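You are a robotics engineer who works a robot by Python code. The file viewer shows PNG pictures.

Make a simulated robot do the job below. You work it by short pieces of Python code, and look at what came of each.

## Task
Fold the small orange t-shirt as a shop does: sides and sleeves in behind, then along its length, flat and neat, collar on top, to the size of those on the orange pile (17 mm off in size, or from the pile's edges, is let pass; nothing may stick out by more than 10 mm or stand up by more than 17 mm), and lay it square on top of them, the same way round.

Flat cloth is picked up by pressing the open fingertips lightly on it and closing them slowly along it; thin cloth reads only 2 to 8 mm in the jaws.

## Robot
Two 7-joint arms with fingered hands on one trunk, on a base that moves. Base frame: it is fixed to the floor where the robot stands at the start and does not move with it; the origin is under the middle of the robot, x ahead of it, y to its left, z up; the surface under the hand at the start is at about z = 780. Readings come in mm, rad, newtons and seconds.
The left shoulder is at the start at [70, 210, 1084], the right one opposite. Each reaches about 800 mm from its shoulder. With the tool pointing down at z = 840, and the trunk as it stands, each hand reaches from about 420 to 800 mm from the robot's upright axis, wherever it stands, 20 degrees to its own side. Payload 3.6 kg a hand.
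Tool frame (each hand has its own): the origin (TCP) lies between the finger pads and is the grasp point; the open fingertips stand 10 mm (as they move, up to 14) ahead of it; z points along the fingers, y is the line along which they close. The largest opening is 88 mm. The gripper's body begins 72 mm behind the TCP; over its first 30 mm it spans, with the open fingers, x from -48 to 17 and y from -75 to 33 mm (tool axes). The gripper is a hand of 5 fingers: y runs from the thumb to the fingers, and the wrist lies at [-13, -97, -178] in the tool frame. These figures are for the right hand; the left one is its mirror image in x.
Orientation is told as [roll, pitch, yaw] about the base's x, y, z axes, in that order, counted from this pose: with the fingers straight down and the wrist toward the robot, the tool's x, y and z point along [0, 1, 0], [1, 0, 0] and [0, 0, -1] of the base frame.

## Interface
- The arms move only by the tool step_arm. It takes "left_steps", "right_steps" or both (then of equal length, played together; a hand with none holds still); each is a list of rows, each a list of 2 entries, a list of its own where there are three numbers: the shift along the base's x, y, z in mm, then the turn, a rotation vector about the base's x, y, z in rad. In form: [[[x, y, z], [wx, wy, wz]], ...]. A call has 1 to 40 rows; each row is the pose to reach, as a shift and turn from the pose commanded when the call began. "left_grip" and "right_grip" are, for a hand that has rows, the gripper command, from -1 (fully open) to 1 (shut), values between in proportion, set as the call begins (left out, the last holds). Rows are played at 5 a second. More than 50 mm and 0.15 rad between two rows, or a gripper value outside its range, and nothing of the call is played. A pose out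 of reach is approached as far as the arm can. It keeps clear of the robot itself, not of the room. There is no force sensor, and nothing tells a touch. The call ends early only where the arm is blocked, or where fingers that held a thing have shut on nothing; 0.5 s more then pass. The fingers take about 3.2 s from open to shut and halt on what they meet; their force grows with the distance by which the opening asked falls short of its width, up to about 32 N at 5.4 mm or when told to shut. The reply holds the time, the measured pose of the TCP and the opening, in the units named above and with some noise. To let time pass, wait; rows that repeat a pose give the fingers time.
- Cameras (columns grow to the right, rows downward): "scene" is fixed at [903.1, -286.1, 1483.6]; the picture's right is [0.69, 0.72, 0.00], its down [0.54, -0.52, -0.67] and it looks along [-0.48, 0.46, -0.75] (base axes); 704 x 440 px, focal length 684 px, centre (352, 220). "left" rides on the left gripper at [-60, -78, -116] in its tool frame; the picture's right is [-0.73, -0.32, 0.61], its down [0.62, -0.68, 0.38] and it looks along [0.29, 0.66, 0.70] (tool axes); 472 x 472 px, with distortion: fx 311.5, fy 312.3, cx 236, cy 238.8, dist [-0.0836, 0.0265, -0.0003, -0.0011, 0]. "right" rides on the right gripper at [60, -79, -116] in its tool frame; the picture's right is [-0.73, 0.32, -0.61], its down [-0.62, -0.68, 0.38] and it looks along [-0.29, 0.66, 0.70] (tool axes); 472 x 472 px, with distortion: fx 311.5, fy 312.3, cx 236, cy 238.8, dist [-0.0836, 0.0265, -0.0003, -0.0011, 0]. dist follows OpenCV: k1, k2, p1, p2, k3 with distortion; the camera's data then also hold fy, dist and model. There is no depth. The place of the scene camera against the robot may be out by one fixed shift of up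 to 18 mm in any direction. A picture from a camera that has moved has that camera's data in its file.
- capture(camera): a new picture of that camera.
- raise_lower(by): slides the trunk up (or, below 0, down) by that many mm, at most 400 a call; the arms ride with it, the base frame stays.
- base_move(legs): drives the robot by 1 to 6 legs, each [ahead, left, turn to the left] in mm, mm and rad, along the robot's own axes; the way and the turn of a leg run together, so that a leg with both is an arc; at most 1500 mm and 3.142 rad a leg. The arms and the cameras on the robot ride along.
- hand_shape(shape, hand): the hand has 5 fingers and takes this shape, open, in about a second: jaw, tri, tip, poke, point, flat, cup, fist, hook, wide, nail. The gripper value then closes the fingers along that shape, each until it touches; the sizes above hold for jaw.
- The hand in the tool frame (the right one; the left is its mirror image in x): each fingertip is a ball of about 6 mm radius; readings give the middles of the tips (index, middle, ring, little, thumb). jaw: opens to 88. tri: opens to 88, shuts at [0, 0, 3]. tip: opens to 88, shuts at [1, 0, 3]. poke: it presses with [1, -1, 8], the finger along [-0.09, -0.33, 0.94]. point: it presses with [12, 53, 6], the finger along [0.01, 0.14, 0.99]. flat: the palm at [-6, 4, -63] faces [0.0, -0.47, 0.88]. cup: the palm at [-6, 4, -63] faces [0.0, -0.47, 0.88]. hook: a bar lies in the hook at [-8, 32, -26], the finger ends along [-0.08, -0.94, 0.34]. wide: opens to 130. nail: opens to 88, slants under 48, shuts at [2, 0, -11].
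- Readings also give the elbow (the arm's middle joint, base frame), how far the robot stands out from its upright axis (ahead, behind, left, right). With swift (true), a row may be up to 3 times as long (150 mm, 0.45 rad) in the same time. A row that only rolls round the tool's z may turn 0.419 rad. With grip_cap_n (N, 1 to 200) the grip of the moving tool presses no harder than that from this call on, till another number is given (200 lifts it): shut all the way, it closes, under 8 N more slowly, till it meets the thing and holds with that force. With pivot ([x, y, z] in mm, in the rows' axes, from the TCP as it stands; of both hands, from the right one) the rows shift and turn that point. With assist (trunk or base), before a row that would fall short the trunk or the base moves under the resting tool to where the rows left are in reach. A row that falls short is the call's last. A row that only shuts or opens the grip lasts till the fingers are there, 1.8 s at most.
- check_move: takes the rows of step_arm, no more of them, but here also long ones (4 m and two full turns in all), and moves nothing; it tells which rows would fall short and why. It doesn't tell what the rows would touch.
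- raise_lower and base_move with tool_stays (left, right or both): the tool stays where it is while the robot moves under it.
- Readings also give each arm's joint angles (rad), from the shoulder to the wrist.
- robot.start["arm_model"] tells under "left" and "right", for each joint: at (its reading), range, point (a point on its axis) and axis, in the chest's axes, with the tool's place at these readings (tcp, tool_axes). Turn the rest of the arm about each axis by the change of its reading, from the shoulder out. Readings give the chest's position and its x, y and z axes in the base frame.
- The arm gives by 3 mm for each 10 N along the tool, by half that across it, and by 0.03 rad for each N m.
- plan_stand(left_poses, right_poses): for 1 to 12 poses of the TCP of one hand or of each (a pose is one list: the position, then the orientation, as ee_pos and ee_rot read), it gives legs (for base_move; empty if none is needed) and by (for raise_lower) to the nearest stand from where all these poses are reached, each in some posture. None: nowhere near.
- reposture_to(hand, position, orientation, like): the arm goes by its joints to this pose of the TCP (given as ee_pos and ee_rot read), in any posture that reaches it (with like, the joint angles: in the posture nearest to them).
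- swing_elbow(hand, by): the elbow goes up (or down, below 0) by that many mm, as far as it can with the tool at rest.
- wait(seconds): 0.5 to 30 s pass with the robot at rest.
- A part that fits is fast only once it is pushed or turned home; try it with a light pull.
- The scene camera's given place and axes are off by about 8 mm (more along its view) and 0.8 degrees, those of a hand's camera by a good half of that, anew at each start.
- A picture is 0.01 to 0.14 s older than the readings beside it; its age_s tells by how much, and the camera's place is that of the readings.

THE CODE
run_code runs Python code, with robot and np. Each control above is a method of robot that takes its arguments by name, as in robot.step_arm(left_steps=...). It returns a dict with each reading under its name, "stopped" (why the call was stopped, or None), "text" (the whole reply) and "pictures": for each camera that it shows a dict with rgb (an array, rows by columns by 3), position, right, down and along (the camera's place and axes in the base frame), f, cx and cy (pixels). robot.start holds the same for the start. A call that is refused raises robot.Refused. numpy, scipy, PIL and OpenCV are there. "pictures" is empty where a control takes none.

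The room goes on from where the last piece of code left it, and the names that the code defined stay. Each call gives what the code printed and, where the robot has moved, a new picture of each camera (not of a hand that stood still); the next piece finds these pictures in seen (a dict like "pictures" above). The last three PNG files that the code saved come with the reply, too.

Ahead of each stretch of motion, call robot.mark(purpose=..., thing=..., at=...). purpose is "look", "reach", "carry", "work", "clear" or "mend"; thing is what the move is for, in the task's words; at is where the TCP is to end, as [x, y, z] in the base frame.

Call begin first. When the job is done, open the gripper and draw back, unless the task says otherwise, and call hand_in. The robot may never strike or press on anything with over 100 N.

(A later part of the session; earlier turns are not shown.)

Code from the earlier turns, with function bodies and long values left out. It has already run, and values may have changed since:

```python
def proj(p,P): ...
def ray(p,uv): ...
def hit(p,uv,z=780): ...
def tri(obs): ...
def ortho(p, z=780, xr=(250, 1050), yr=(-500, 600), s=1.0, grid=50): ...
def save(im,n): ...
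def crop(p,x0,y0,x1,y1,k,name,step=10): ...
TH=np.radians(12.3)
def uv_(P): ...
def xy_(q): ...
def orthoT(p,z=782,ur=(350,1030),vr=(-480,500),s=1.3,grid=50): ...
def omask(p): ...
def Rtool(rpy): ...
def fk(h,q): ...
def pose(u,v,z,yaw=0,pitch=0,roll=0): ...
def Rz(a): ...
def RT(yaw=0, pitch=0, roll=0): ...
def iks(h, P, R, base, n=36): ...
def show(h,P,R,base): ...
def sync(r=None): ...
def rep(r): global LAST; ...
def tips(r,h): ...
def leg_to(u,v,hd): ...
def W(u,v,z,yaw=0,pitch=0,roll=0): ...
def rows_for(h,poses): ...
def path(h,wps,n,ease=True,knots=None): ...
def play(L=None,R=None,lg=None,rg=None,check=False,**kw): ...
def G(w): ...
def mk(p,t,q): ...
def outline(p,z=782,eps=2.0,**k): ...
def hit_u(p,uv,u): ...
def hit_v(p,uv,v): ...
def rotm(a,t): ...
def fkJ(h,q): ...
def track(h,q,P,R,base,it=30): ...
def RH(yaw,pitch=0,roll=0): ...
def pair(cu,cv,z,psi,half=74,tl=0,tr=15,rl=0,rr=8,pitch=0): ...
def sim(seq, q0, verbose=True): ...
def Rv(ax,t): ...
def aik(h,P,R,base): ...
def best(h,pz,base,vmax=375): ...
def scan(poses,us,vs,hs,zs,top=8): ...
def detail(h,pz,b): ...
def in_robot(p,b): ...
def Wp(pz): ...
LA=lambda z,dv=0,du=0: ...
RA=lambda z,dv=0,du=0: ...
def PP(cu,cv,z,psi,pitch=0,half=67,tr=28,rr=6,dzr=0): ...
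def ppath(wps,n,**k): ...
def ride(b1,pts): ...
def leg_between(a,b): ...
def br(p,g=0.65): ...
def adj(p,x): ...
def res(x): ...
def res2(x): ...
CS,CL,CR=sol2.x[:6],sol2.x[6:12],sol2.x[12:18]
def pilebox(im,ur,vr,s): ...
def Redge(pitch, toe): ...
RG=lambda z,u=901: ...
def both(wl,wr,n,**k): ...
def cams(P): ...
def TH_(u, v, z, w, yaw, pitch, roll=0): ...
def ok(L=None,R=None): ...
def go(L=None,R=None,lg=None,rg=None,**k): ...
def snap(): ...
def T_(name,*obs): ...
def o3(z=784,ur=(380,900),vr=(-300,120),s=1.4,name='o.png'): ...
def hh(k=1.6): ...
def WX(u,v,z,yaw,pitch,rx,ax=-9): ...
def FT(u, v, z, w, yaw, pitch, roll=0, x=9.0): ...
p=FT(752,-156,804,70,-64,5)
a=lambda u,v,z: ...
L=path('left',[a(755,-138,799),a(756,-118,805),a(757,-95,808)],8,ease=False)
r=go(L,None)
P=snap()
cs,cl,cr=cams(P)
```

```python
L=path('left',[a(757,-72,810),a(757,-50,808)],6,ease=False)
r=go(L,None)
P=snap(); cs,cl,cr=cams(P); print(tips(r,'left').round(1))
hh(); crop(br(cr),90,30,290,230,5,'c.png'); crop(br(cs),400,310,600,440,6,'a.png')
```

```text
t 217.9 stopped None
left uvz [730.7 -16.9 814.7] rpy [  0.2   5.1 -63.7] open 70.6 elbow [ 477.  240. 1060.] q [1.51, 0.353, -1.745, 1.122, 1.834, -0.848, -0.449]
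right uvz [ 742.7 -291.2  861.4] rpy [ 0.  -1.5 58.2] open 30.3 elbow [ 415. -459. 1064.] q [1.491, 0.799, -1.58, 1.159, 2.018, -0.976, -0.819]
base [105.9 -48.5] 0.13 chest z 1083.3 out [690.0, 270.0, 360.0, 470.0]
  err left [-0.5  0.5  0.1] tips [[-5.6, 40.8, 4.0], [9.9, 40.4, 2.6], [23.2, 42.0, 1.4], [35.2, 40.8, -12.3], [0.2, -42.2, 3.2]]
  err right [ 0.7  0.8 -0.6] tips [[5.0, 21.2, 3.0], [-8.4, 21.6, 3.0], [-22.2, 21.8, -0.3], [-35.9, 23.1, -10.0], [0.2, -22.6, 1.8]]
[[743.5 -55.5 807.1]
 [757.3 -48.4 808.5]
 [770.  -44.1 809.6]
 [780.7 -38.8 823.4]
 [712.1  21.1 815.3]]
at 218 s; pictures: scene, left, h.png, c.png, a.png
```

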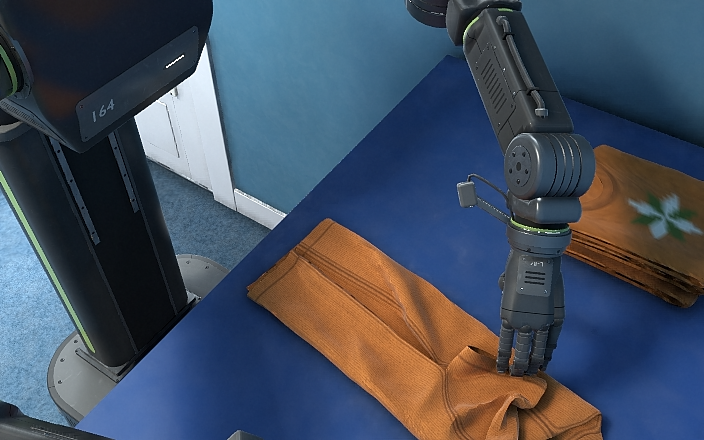

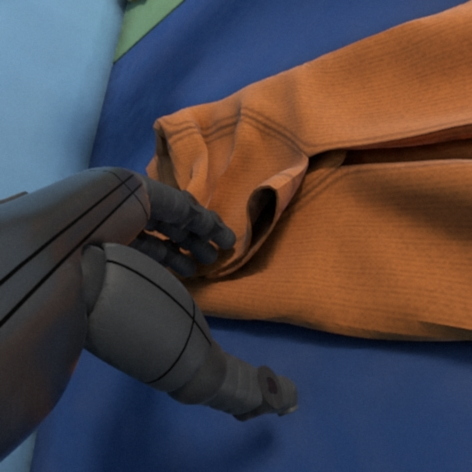

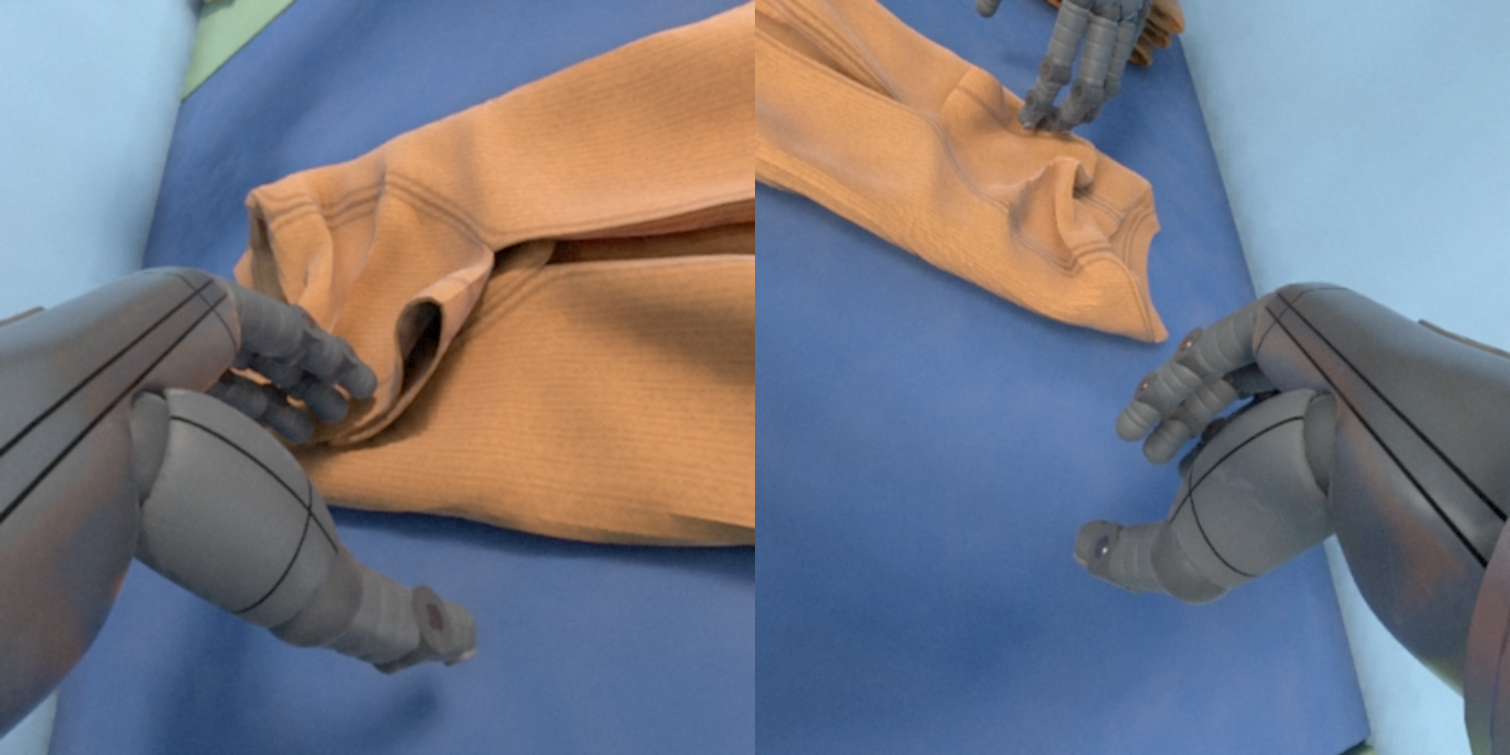

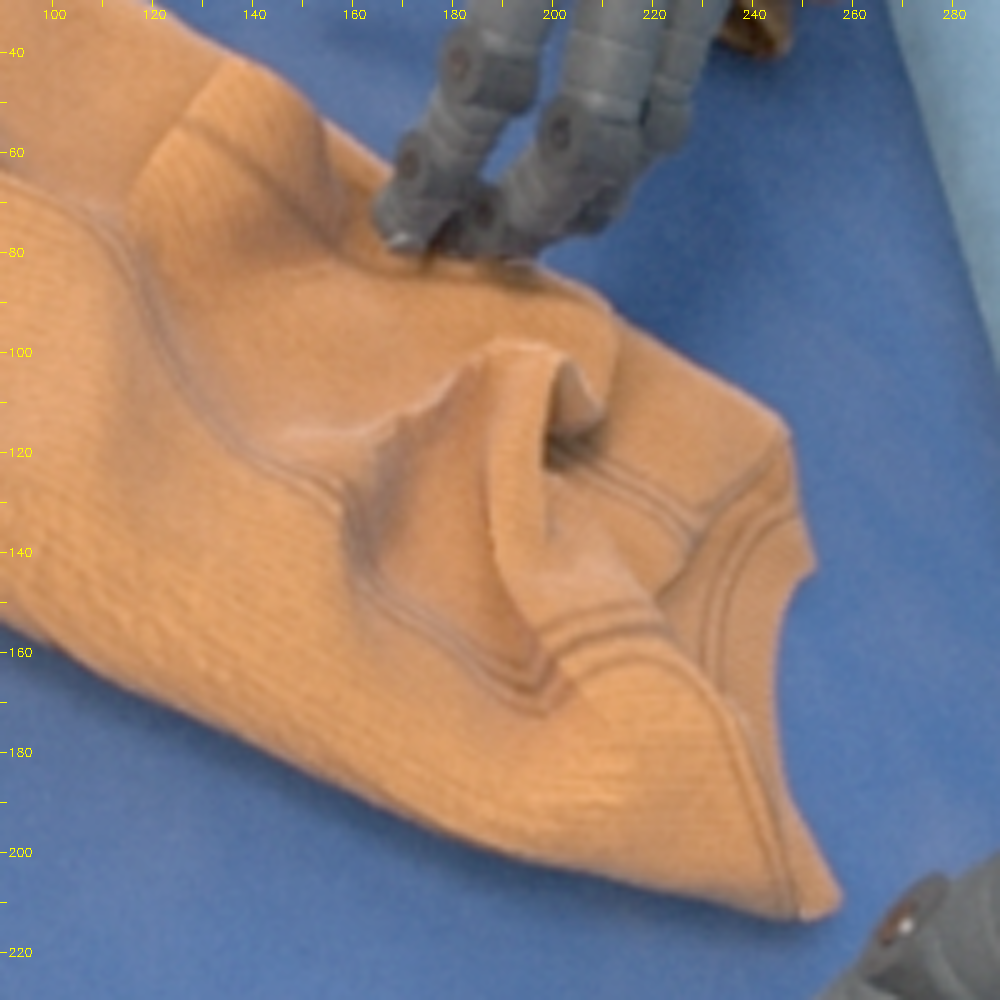

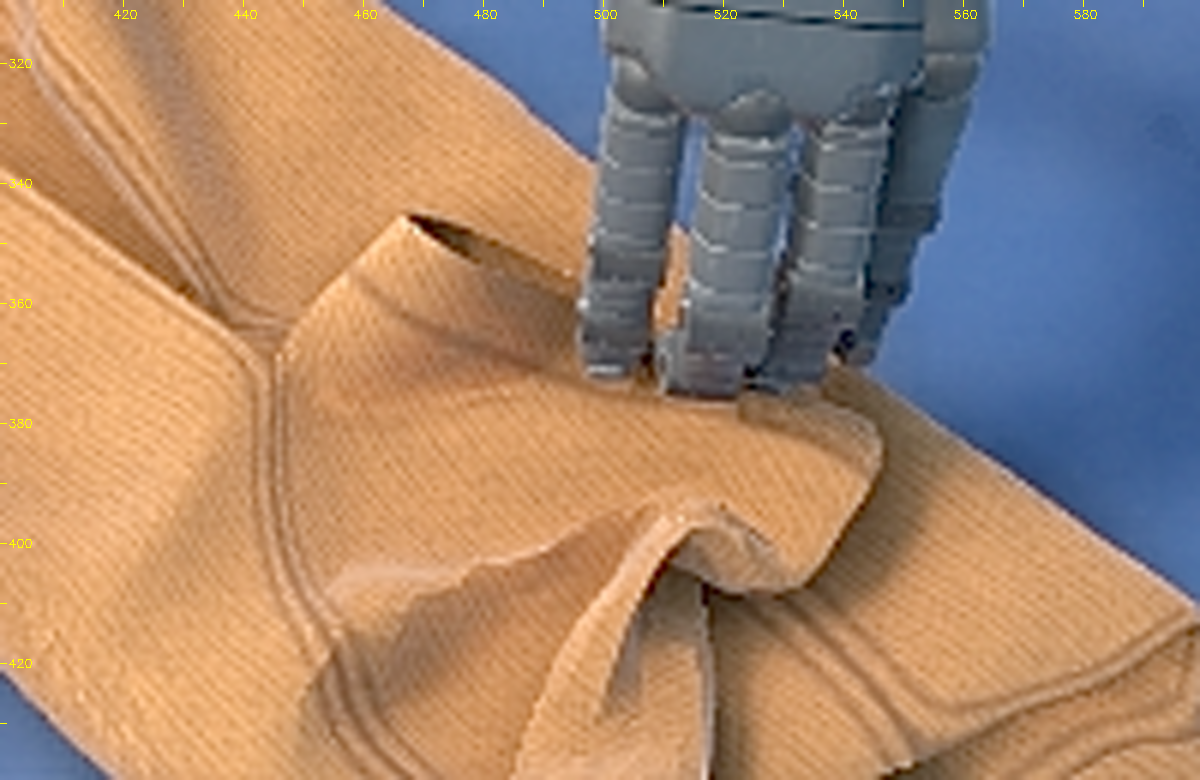

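```python
crop(br(cl),130,90,330,290,5,'b.png')
T_('kink',(cr,(200,101)),(cs,(514,396)))
T_('tip',(cr,(212,91)),(cs,(546,382)))
T_('under',(cr,(137,42)),(cs,(467,346)),(cl,(266,186)))
T_('armpit',(cr,(115,73)),(cs,(446,367)),(cl,(308,157)))
T_('seam mid',(cr,(160,133)),(cs,(455,417)),(cl,(242,112)))
T_('sh',(cr,(236,172)),(cl,(157,122)))
T_('sh2',(cr,(222,157)),(cl,(161,133)))
```

```text
kink [771.1 -82.4 812. ] [[-0.2, -0.5], [0.1, 0.5]]
tip [793.3 -44.6 805.2] [[-0.6, -1.4], [0.5, 1.4]]
under [703.8 -65.  826.1] [[2.4, -1.4], [0.1, 1.1], [5.1, -0.2]]
armpit [692.4 -88.8 804.7] [[-0.0, -1.1], [-0.3, 0.8], [-0.2, 0.8]]
seam mid [ 729.9 -139.3  808.8] [[-0.7, -2.8], [-0.6, 2.1], [-0.9, 1.1]]
sh [ 797.8 -163.1  820. ] [[1.3, -0.3], [1.6, 0.1]]
sh2 [ 788.9 -148.2  818.6] [[4.2, -1.2], [5.5, 0.1]]
at 218 s; pictures: b.png
```

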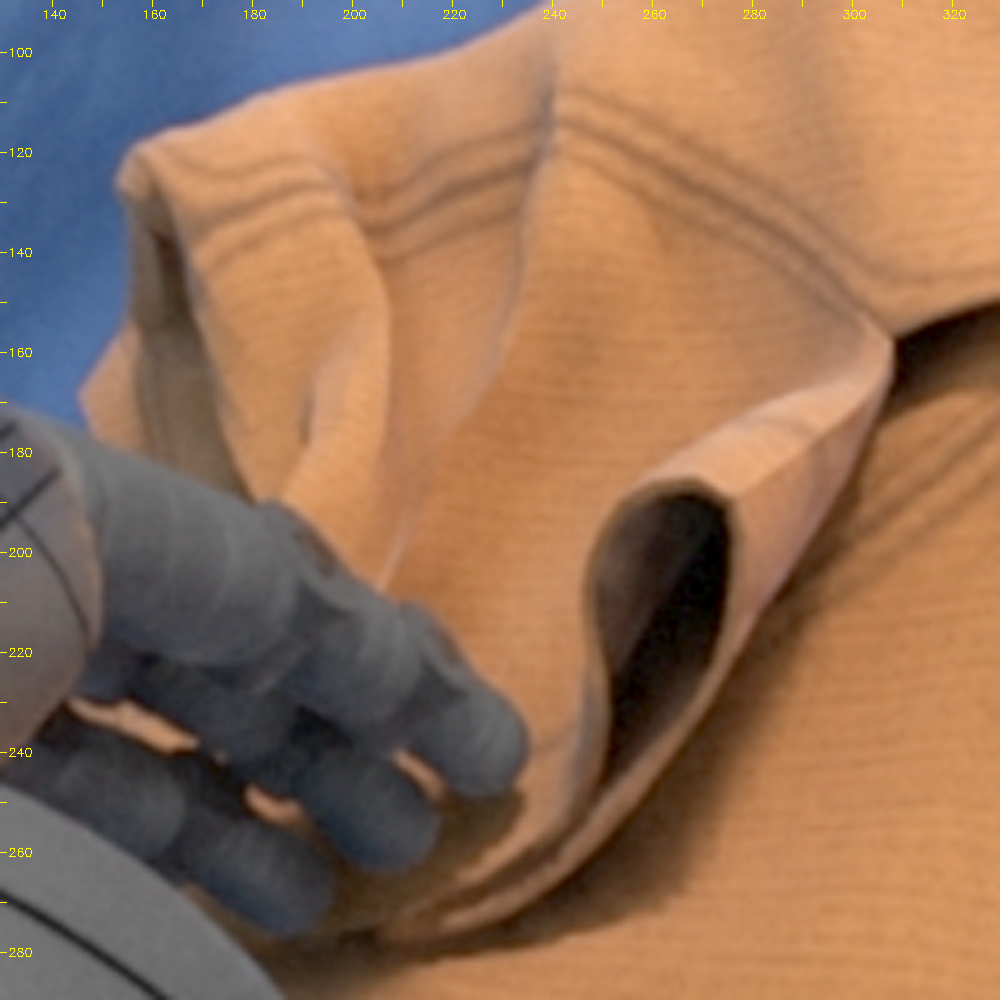

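```python
p0=adj(robot.start['pictures']['scene'],CS)
save(orthoT(br(p0),783,(380,960),(-400,330),1.5),'o.png')
```

```text
at 218 s; pictures: o.png
```

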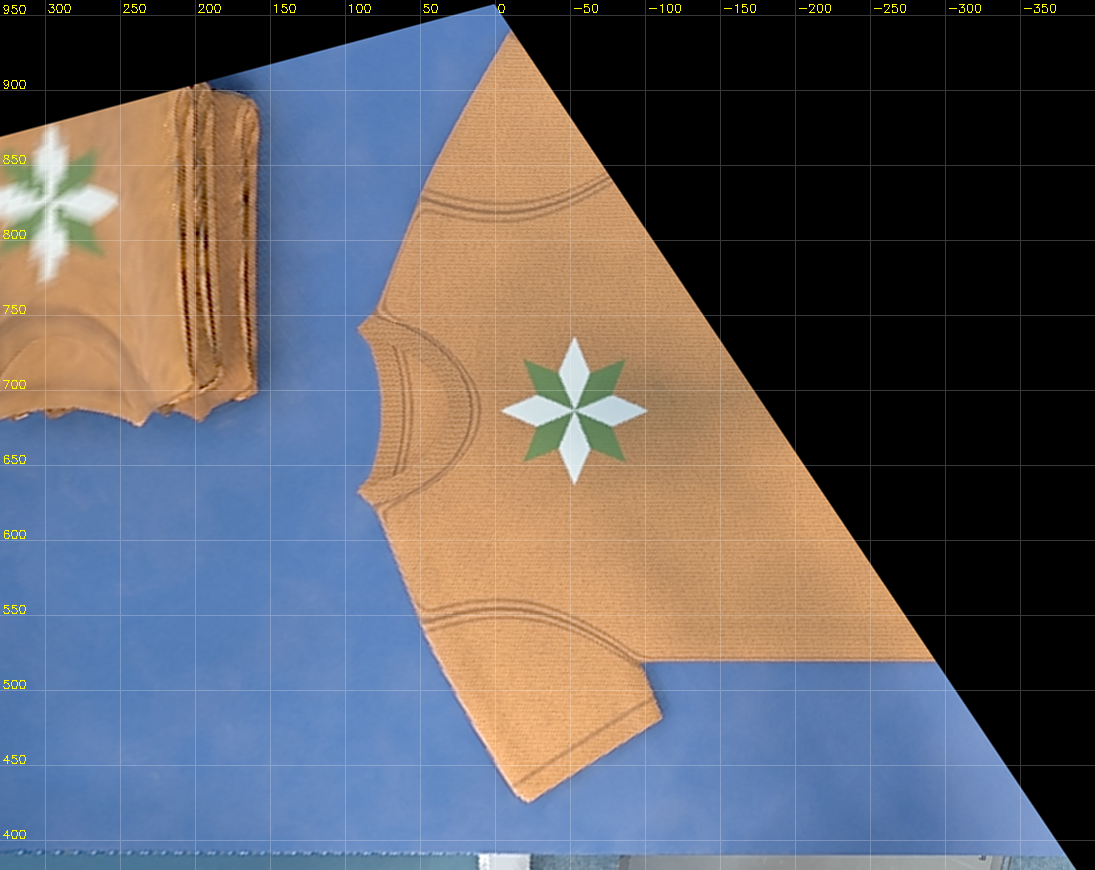

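```python
wr=[W(758,-215,868,36,-1.3),W(768,-156,845,22,-1.3),W(770,-152,818,20,-1.3),W(773,-155,797,20,-1.3)]
R=path('right',wr,16); L=path('left',[a(756,-48,800)],16)
mk('work','small orange t-shirt',[790,-172,795]); r=go(L,R,None,G(14))
P=snap(); cs,cl,cr=cams(P); print(tips(r,'right').round(1))
hh(); o3()
```

```text
t 222.3 stopped None
left uvz [729.6 -15.2 806.9] rpy [  0.2   5.1 -63.7] open 70.6 elbow [ 476.  241. 1054.] q [1.503, 0.356, -1.745, 1.127, 1.827, -0.843, -0.449]
right uvz [ 773.2 -153.8  797.5] rpy [ 0.1 -1.2 20. ] open 12.8 elbow [ 466. -374. 1076.] q [1.599, 0.468, -1.974, 1.288, 1.246, -0.634, 0.738]
base [105.9 -48.5] 0.13 chest z 1079.5 out [710.0, 270.0, 360.0, 400.0]
  err left [-0.5  0.3  0.3] tips [[-5.6, 40.8, 4.0], [9.9, 40.4, 2.6], [23.2, 42.0, 1.4], [35.2, 40.8, -12.3], [0.2, -42.2, 3.2]]
  err right [0.2 1.2 0.5] tips [[5.4, 13.5, 3.8], [-8.2, 13.1, 3.1], [-22.7, 14.0, 0.1], [-35.8, 16.0, -9.7], [-0.8, -13.0, 3.1]]
[[ 784.1 -144.1  794. ]
 [ 788.3 -157.   794.7]
 [ 794.1 -170.4  797.6]
 [ 800.3 -182.1  807.5]
 [ 761.3 -159.   794.1]]
at 222 s; pictures: scene, right, left, h.png, o.png
```

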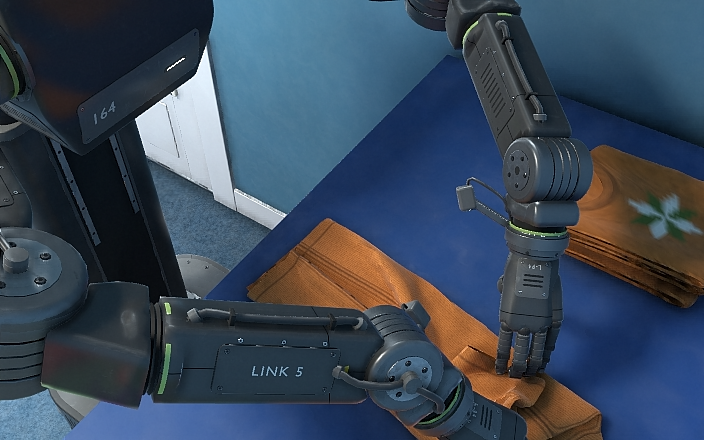

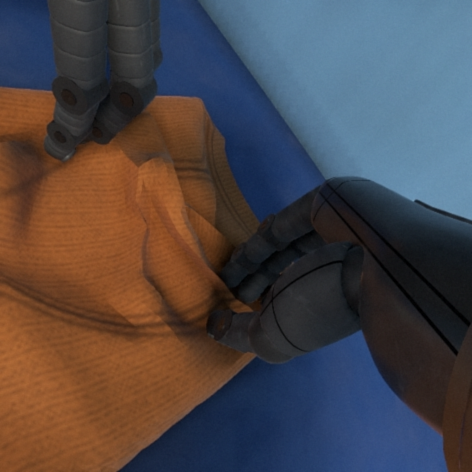

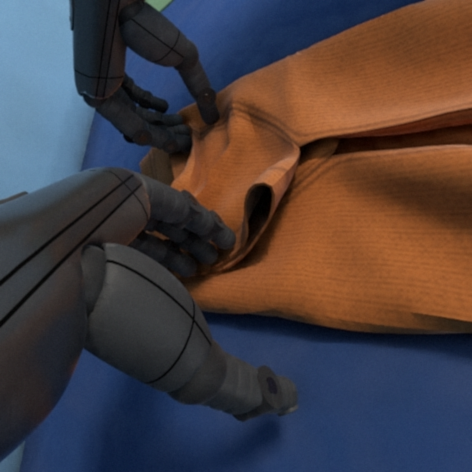

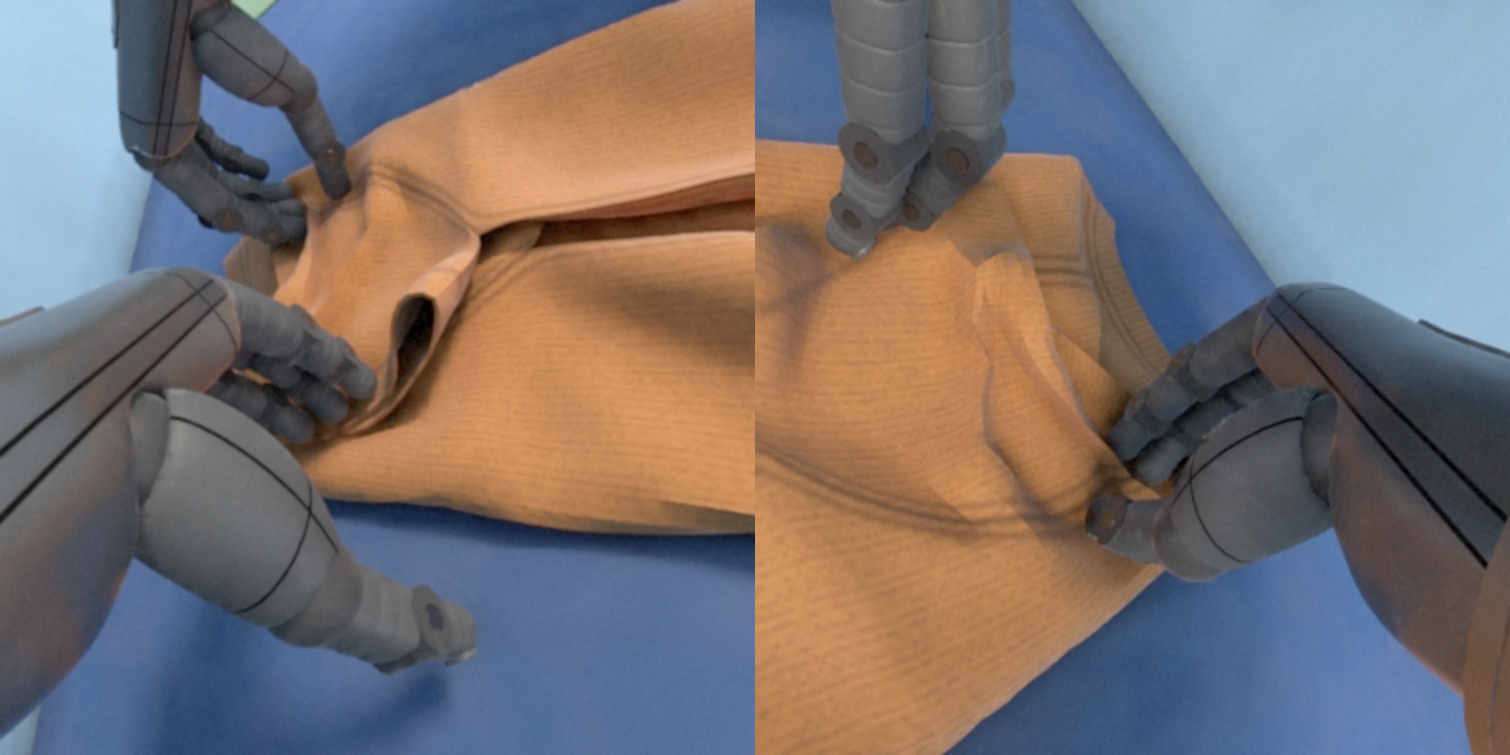

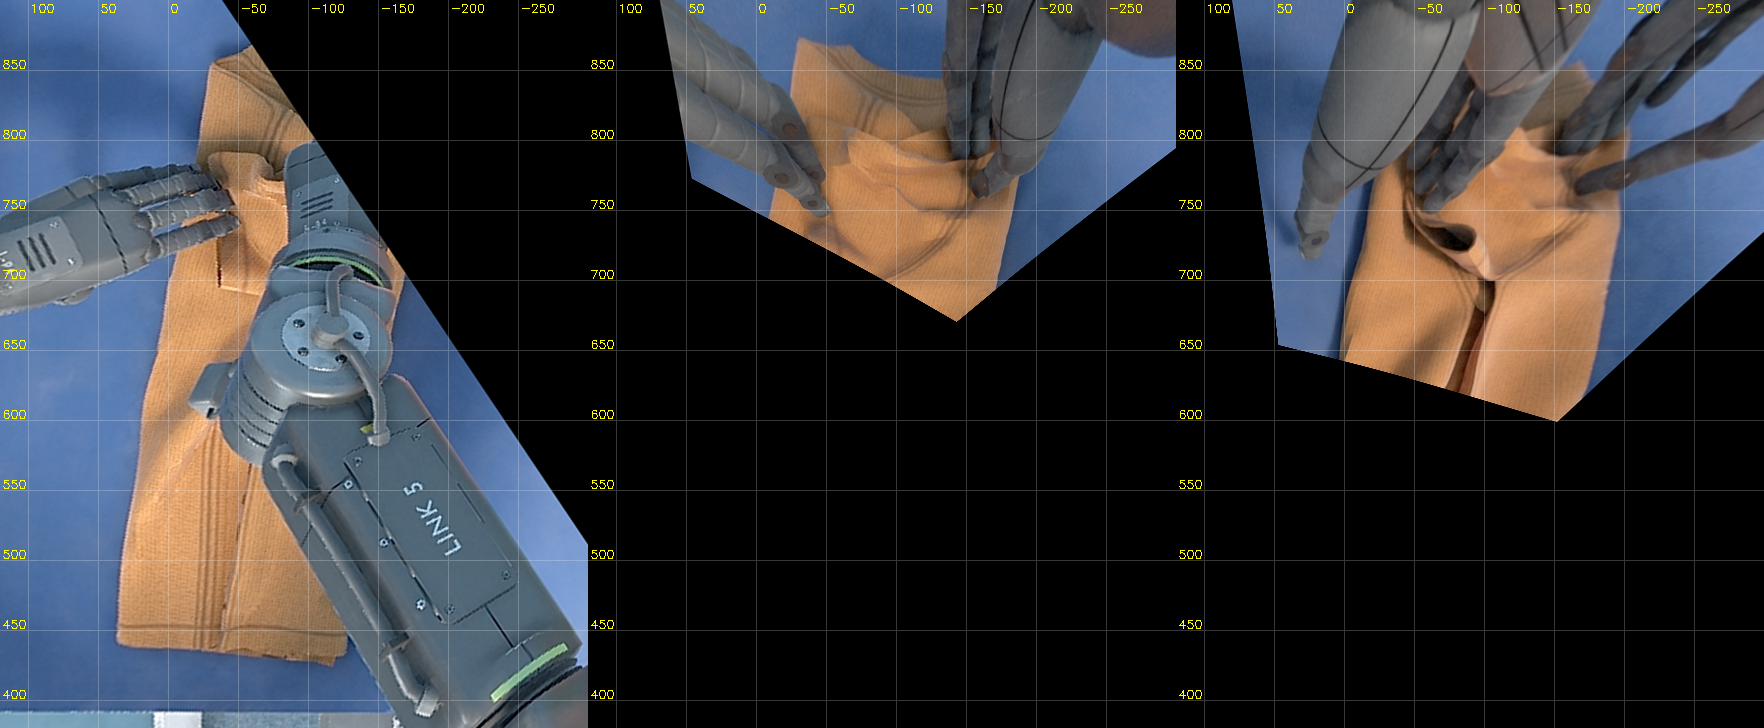

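```python
R=path('right',[W(775,-157,794,20,-1.3),W(791,-176,793.3,20,-1.3)],7); L=path('left',[a(755,-48,793),a(752,-48,793)],7,knots=np.array([0,.3,1]))
r=go(L,R)
P=snap(); cs,cl,cr=cams(P); print(tips(r,'right').round(1))
hh(); o3()
```

```text
t 224.2 stopped None
left uvz [725.8 -16.1 799.7] rpy [  0.3   5.  -63.7] open 71.1 elbow [ 477.  242. 1055.] q [1.496, 0.36, -1.773, 1.141, 1.831, -0.808, -0.442]
right uvz [ 791.6 -175.1  793.2] rpy [ 0.1 -1.2 20. ] open 12.4 elbow [ 466. -372. 1069.] q [1.559, 0.463, -1.948, 1.168, 1.351, -0.604, 0.571]
base [105.9 -48.5] 0.13 chest z 1082.8 out [730.0, 270.0, 360.0, 400.0]
  err left [-0.3 -0.6  0.1] tips [[-5.1, 40.8, 3.3], [10.1, 40.3, 4.0], [23.2, 42.0, 1.4], [35.2, 40.8, -12.3], [0.2, -42.2, 3.2]]
  err right [ 0.6  0.9 -0.1] tips [[4.8, 9.0, 1.2], [-9.2, 10.0, 1.6], [-23.1, 9.0, -0.6], [-35.8, 10.2, -9.7], [-0.3, -2.7, -1.4]]
[[ 798.4 -167.5  792.2]
 [ 804.1 -180.4  791.8]
 [ 807.9 -193.8  793.9]
 [ 813.2 -205.4  803. ]
 [ 789.1 -176.4  794.5]]
at 224 s; pictures: scene, right, left, h.png, o.png
```

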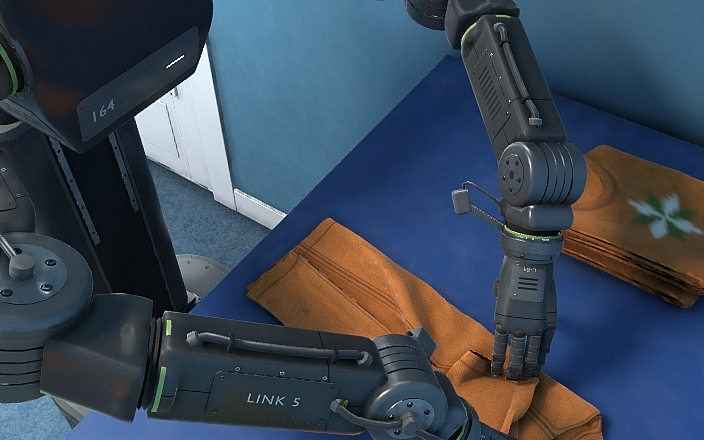

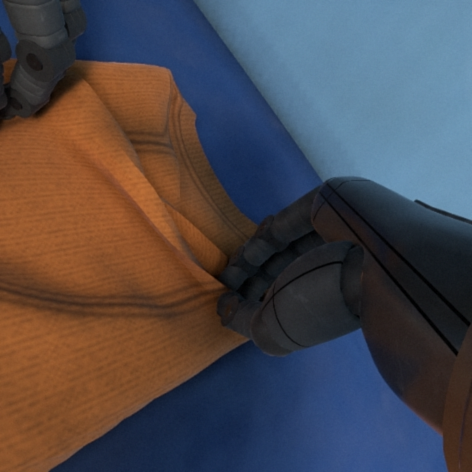

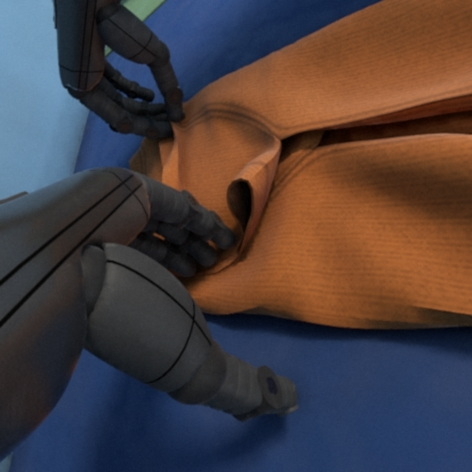

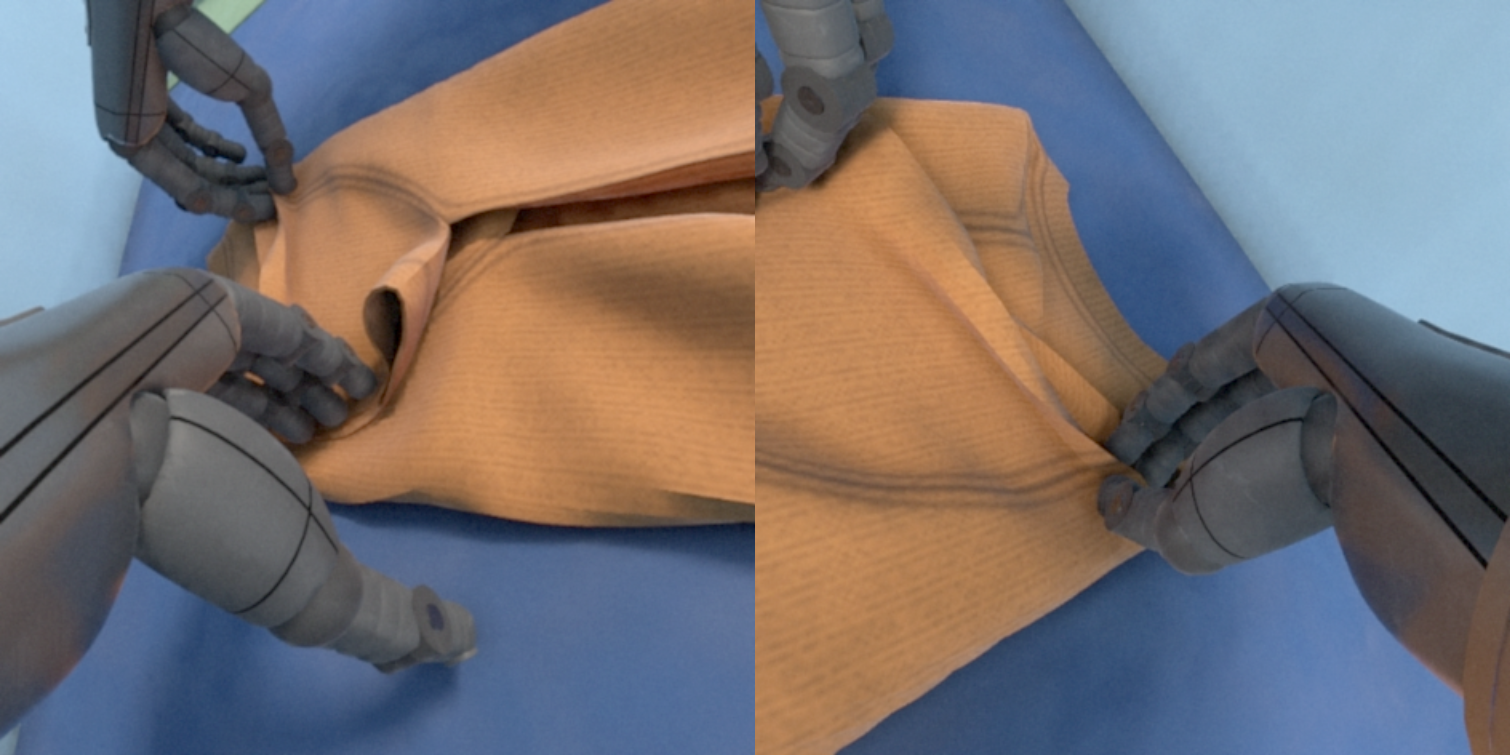

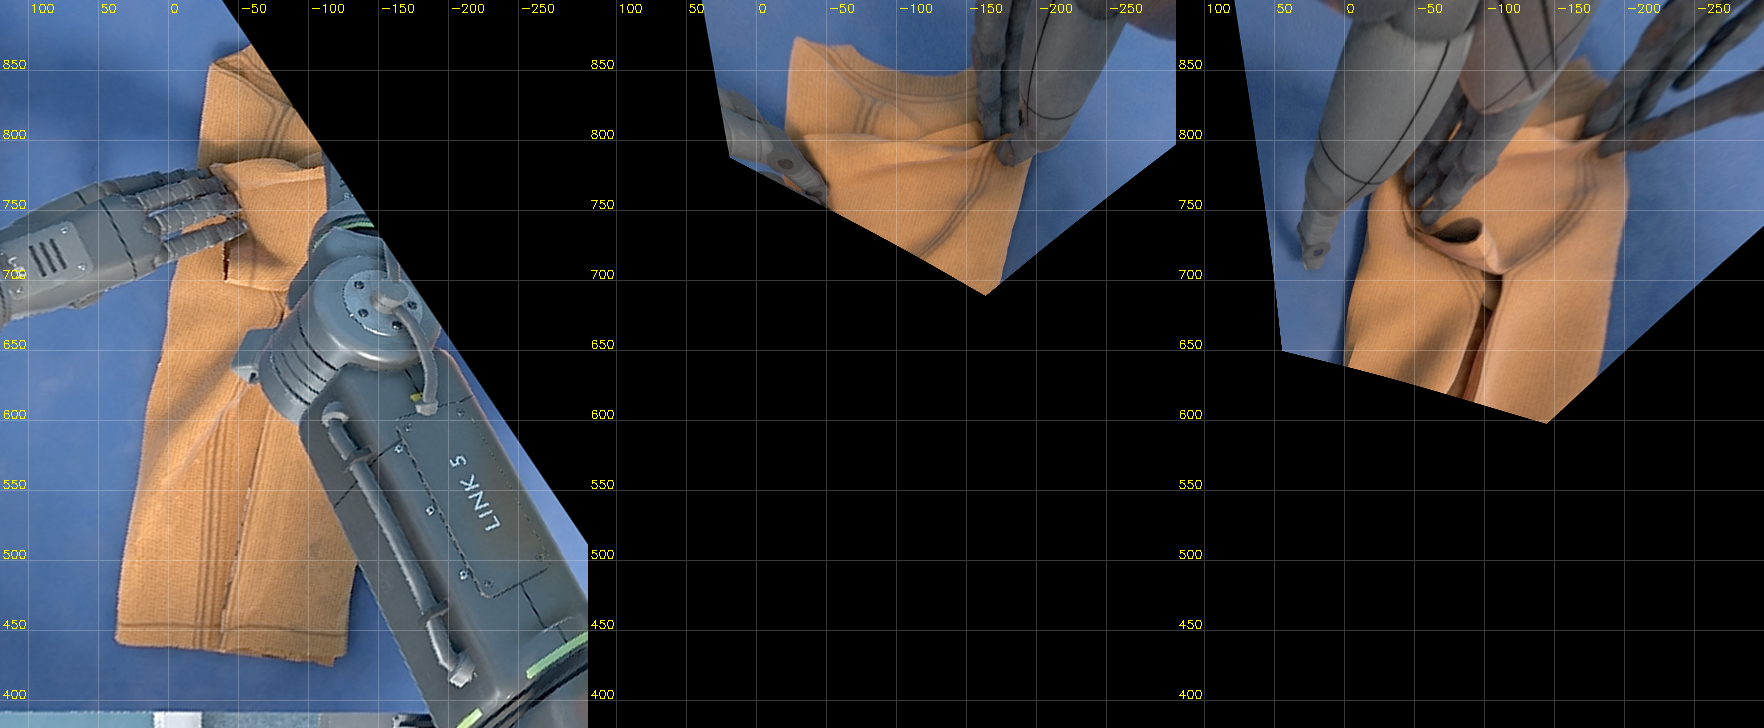

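```python
L=path('left',[a(745,-49,795),a(715,-56,796),a(680,-64,796)],10,ease=False)
mk('work','small orange t-shirt',uv_(L[-1][0])); r=go(L,None)
P=snap(); cs,cl,cr=cams(P); print(tips(r,'left').round(1))
hh(); o3()
```

```text
t 226.9 stopped None
left uvz [653.2 -31.3 802.4] rpy [  0.3   5.1 -63.7] open 70.6 elbow [ 466.  276. 1078.] q [1.574, 0.473, -1.881, 1.546, 1.606, -0.703, -0.058]
right uvz [ 791.7 -174.9  793.8] rpy [ 0.1 -1.3 20. ] open 5.6 elbow [ 467. -371. 1070.] q [1.553, 0.459, -1.95, 1.164, 1.347, -0.599, 0.572]
base [105.9 -48.5] 0.13 chest z 1085.9 out [730.0, 270.0, 400.0, 400.0]
  err left [-0.9  0.2 -0.2] tips [[-4.5, 39.7, 3.1], [9.0, 40.8, 2.9], [23.2, 42.0, 1.4], [35.2, 40.8, -12.3], [0.2, -42.2, 3.2]]
  err right [0.7 1.1 0.5] tips [[5.2, 8.8, 3.3], [-8.5, 7.7, 3.2], [-22.6, 4.3, -0.3], [-36.9, 6.7, -9.8], [0.4, -7.9, 1.4]]
[[666.6 -68.5 795.8]
 [679.2 -63.5 795.9]
 [692.5 -58.4 797.4]
 [703.2 -53.1 811.2]
 [634.7   6.8 803. ]]
at 227 s; pictures: scene, right, left, h.png, o.png
```

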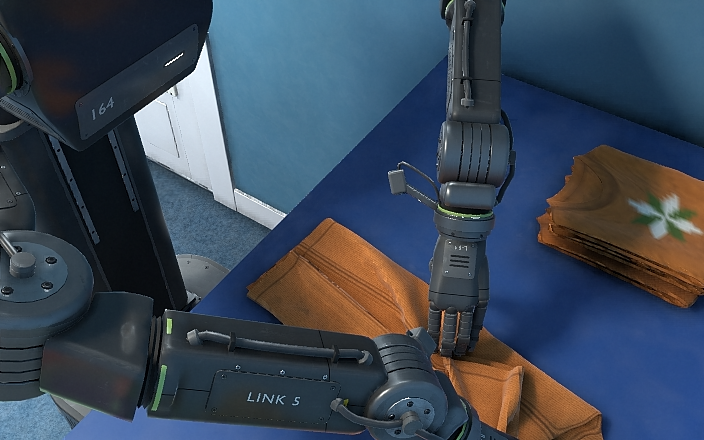

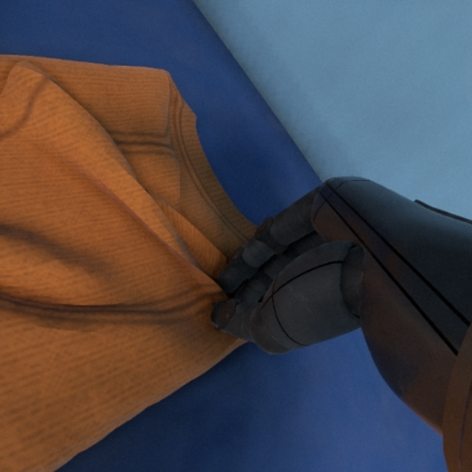

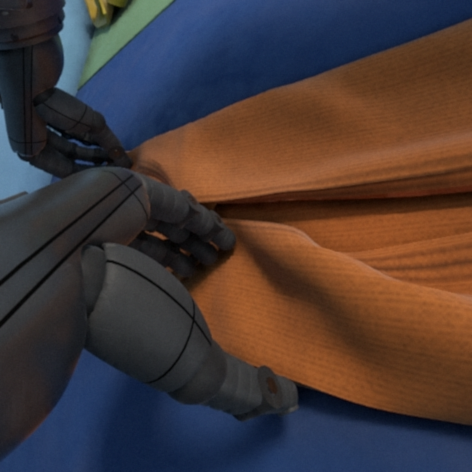

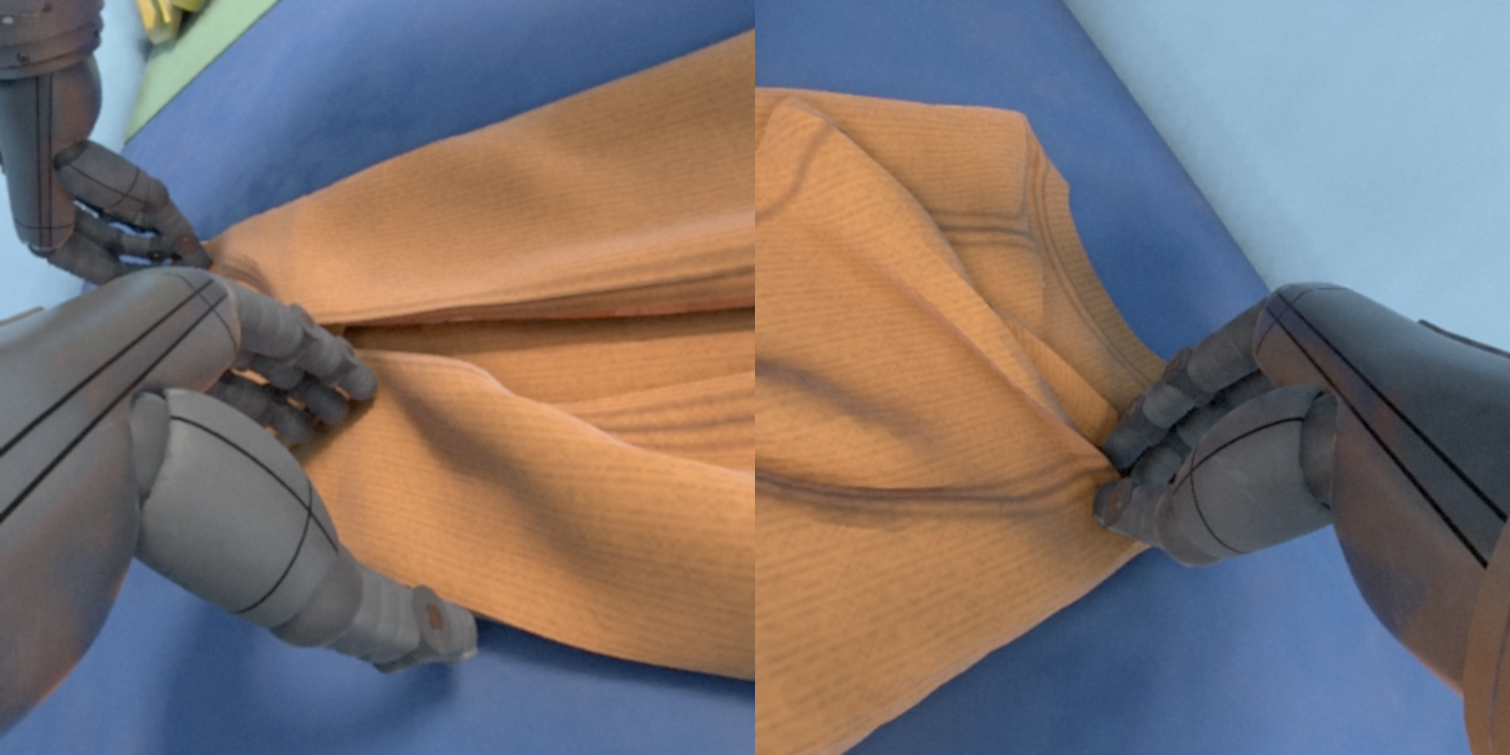

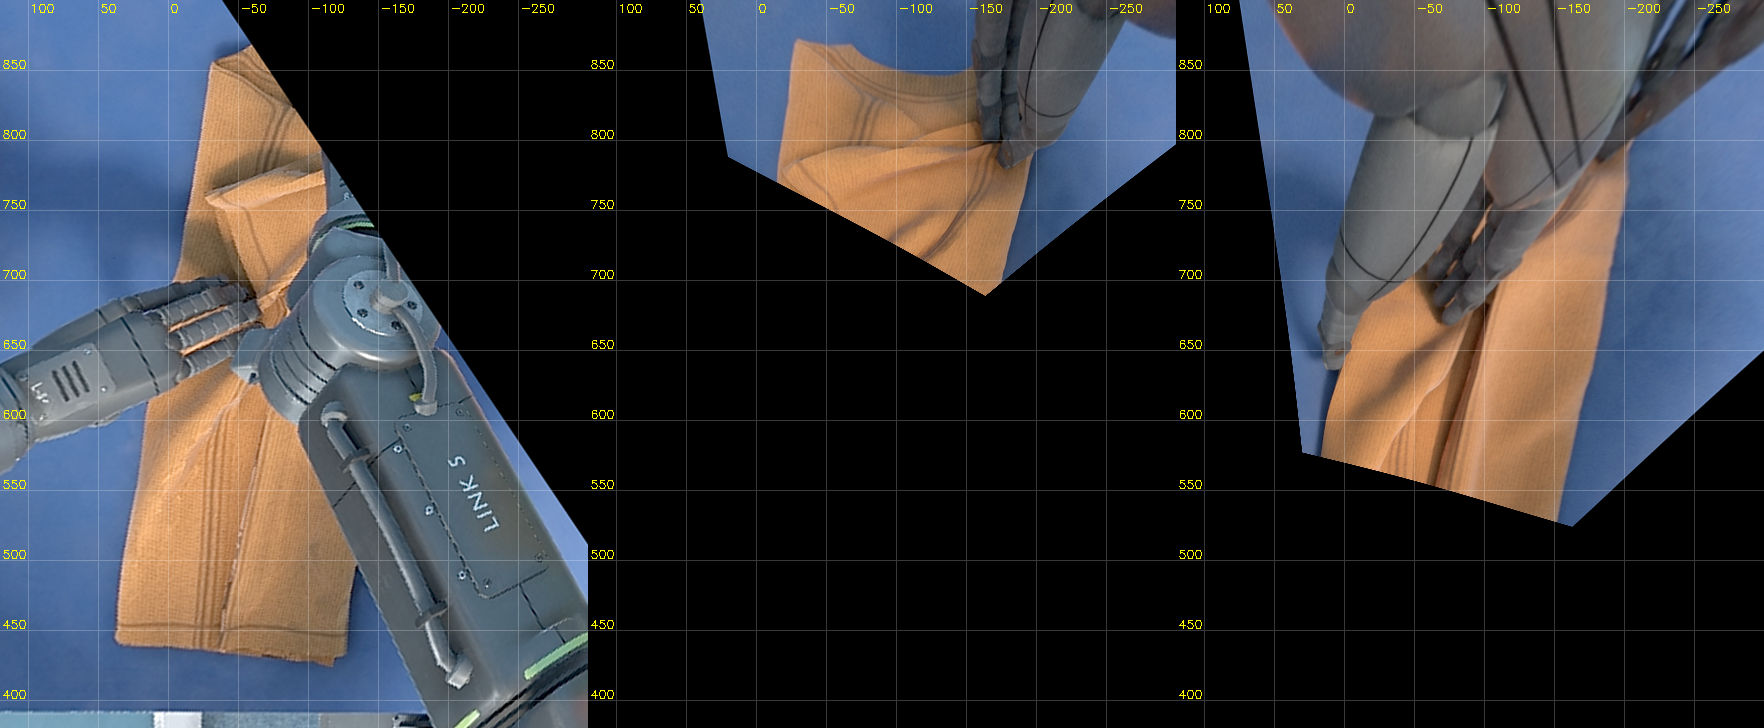

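```python
R=path('right',[W(797,-173,794.5,20,-1.3),W(799,-172,798,20,-1.3)],6,ease=False); L=path('left',[a(678,-64,815),a(668,-50,845)],6,ease=False)
mk('clear','small orange t-shirt',[690,-285,880]); r=go(L,R,None,G(44))
R=path('right',[W(797,-176,825,22,-1.3),W(750,-240,870,36,-1.3),W(705,-292,880,45,-1.3)],14); L=path('left',[W(600,40,890,-48,-1.3)],14)
r=go(L,R,G(46),None)
P=snap(); cs,cl,cr=cams(P)
hh(); o3(); crop(br(cs),330,270,620,440,4.5,'a.png')
```

```text
t 229.4 stopped None
left uvz [641.3 -17.4 851.2] rpy [  0.2   5.1 -63.7] open 70.6 elbow [ 455.  299. 1102.] q [1.658, 0.555, -1.836, 1.662, 1.634, -0.787, -0.028]
right uvz [ 799.2 -171.7  797.7] rpy [ 0.1 -1.2 20. ] open 44.9 elbow [ 469. -364. 1069.] q [1.548, 0.435, -1.932, 1.115, 1.382, -0.609, 0.525]
base [105.9 -48.5] 0.13 chest z 1085.9 out [750.0, 270.0, 420.0, 390.0]
  err left [-0.8  0.1 -0.4] tips [[-4.5, 39.7, 3.1], [9.0, 40.8, 2.9], [23.2, 42.0, 1.4], [35.2, 40.8, -12.3], [0.2, -42.2, 3.2]]
  err right [ 0.2  0.3 -0.3] tips [[4.9, 28.2, 3.0], [-8.9, 27.7, 2.9], [-23.2, 28.2, -0.2], [-35.9, 30.0, -9.8], [0.4, -30.6, 2.9]]
t 232.9 stopped None
left uvz [598.8  40.3 889.9] rpy [  0.1  -1.2 -47.8] open 45.1 elbow [ 398.  375. 1126.] q [1.803, 0.855, -1.906, 2.056, 1.323, -0.745, 0.496]
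right uvz [ 704.4 -292.1  879.9] rpy [-0.2 -1.3 45.2] open 44.2 elbow [ 377. -498. 1091.] q [1.632, 0.974, -1.742, 1.527, 1.812, -0.803, -0.335]
base [105.9 -48.5] 0.13 chest z 1084.0 out [650.0, 270.0, 490.0, 520.0]
  err left [-1.2  0.3 -0.1] tips [[-4.9, 29.2, 3.1], [9.7, 29.3, 3.1], [23.0, 29.9, -0.1], [35.9, 30.9, -11.8], [0.9, -28.4, 1.8]]
  err right [-0.6 -0.1 -0.1] tips [[4.9, 28.2, 3.0], [-8.9, 27.7, 2.9], [-23.2, 28.2, -0.2], [-35.9, 30.0, -9.8], [-0.6, -29.6, 1.8]]
at 233 s; pictures: scene, right, left, h.png, o.png, a.png
```

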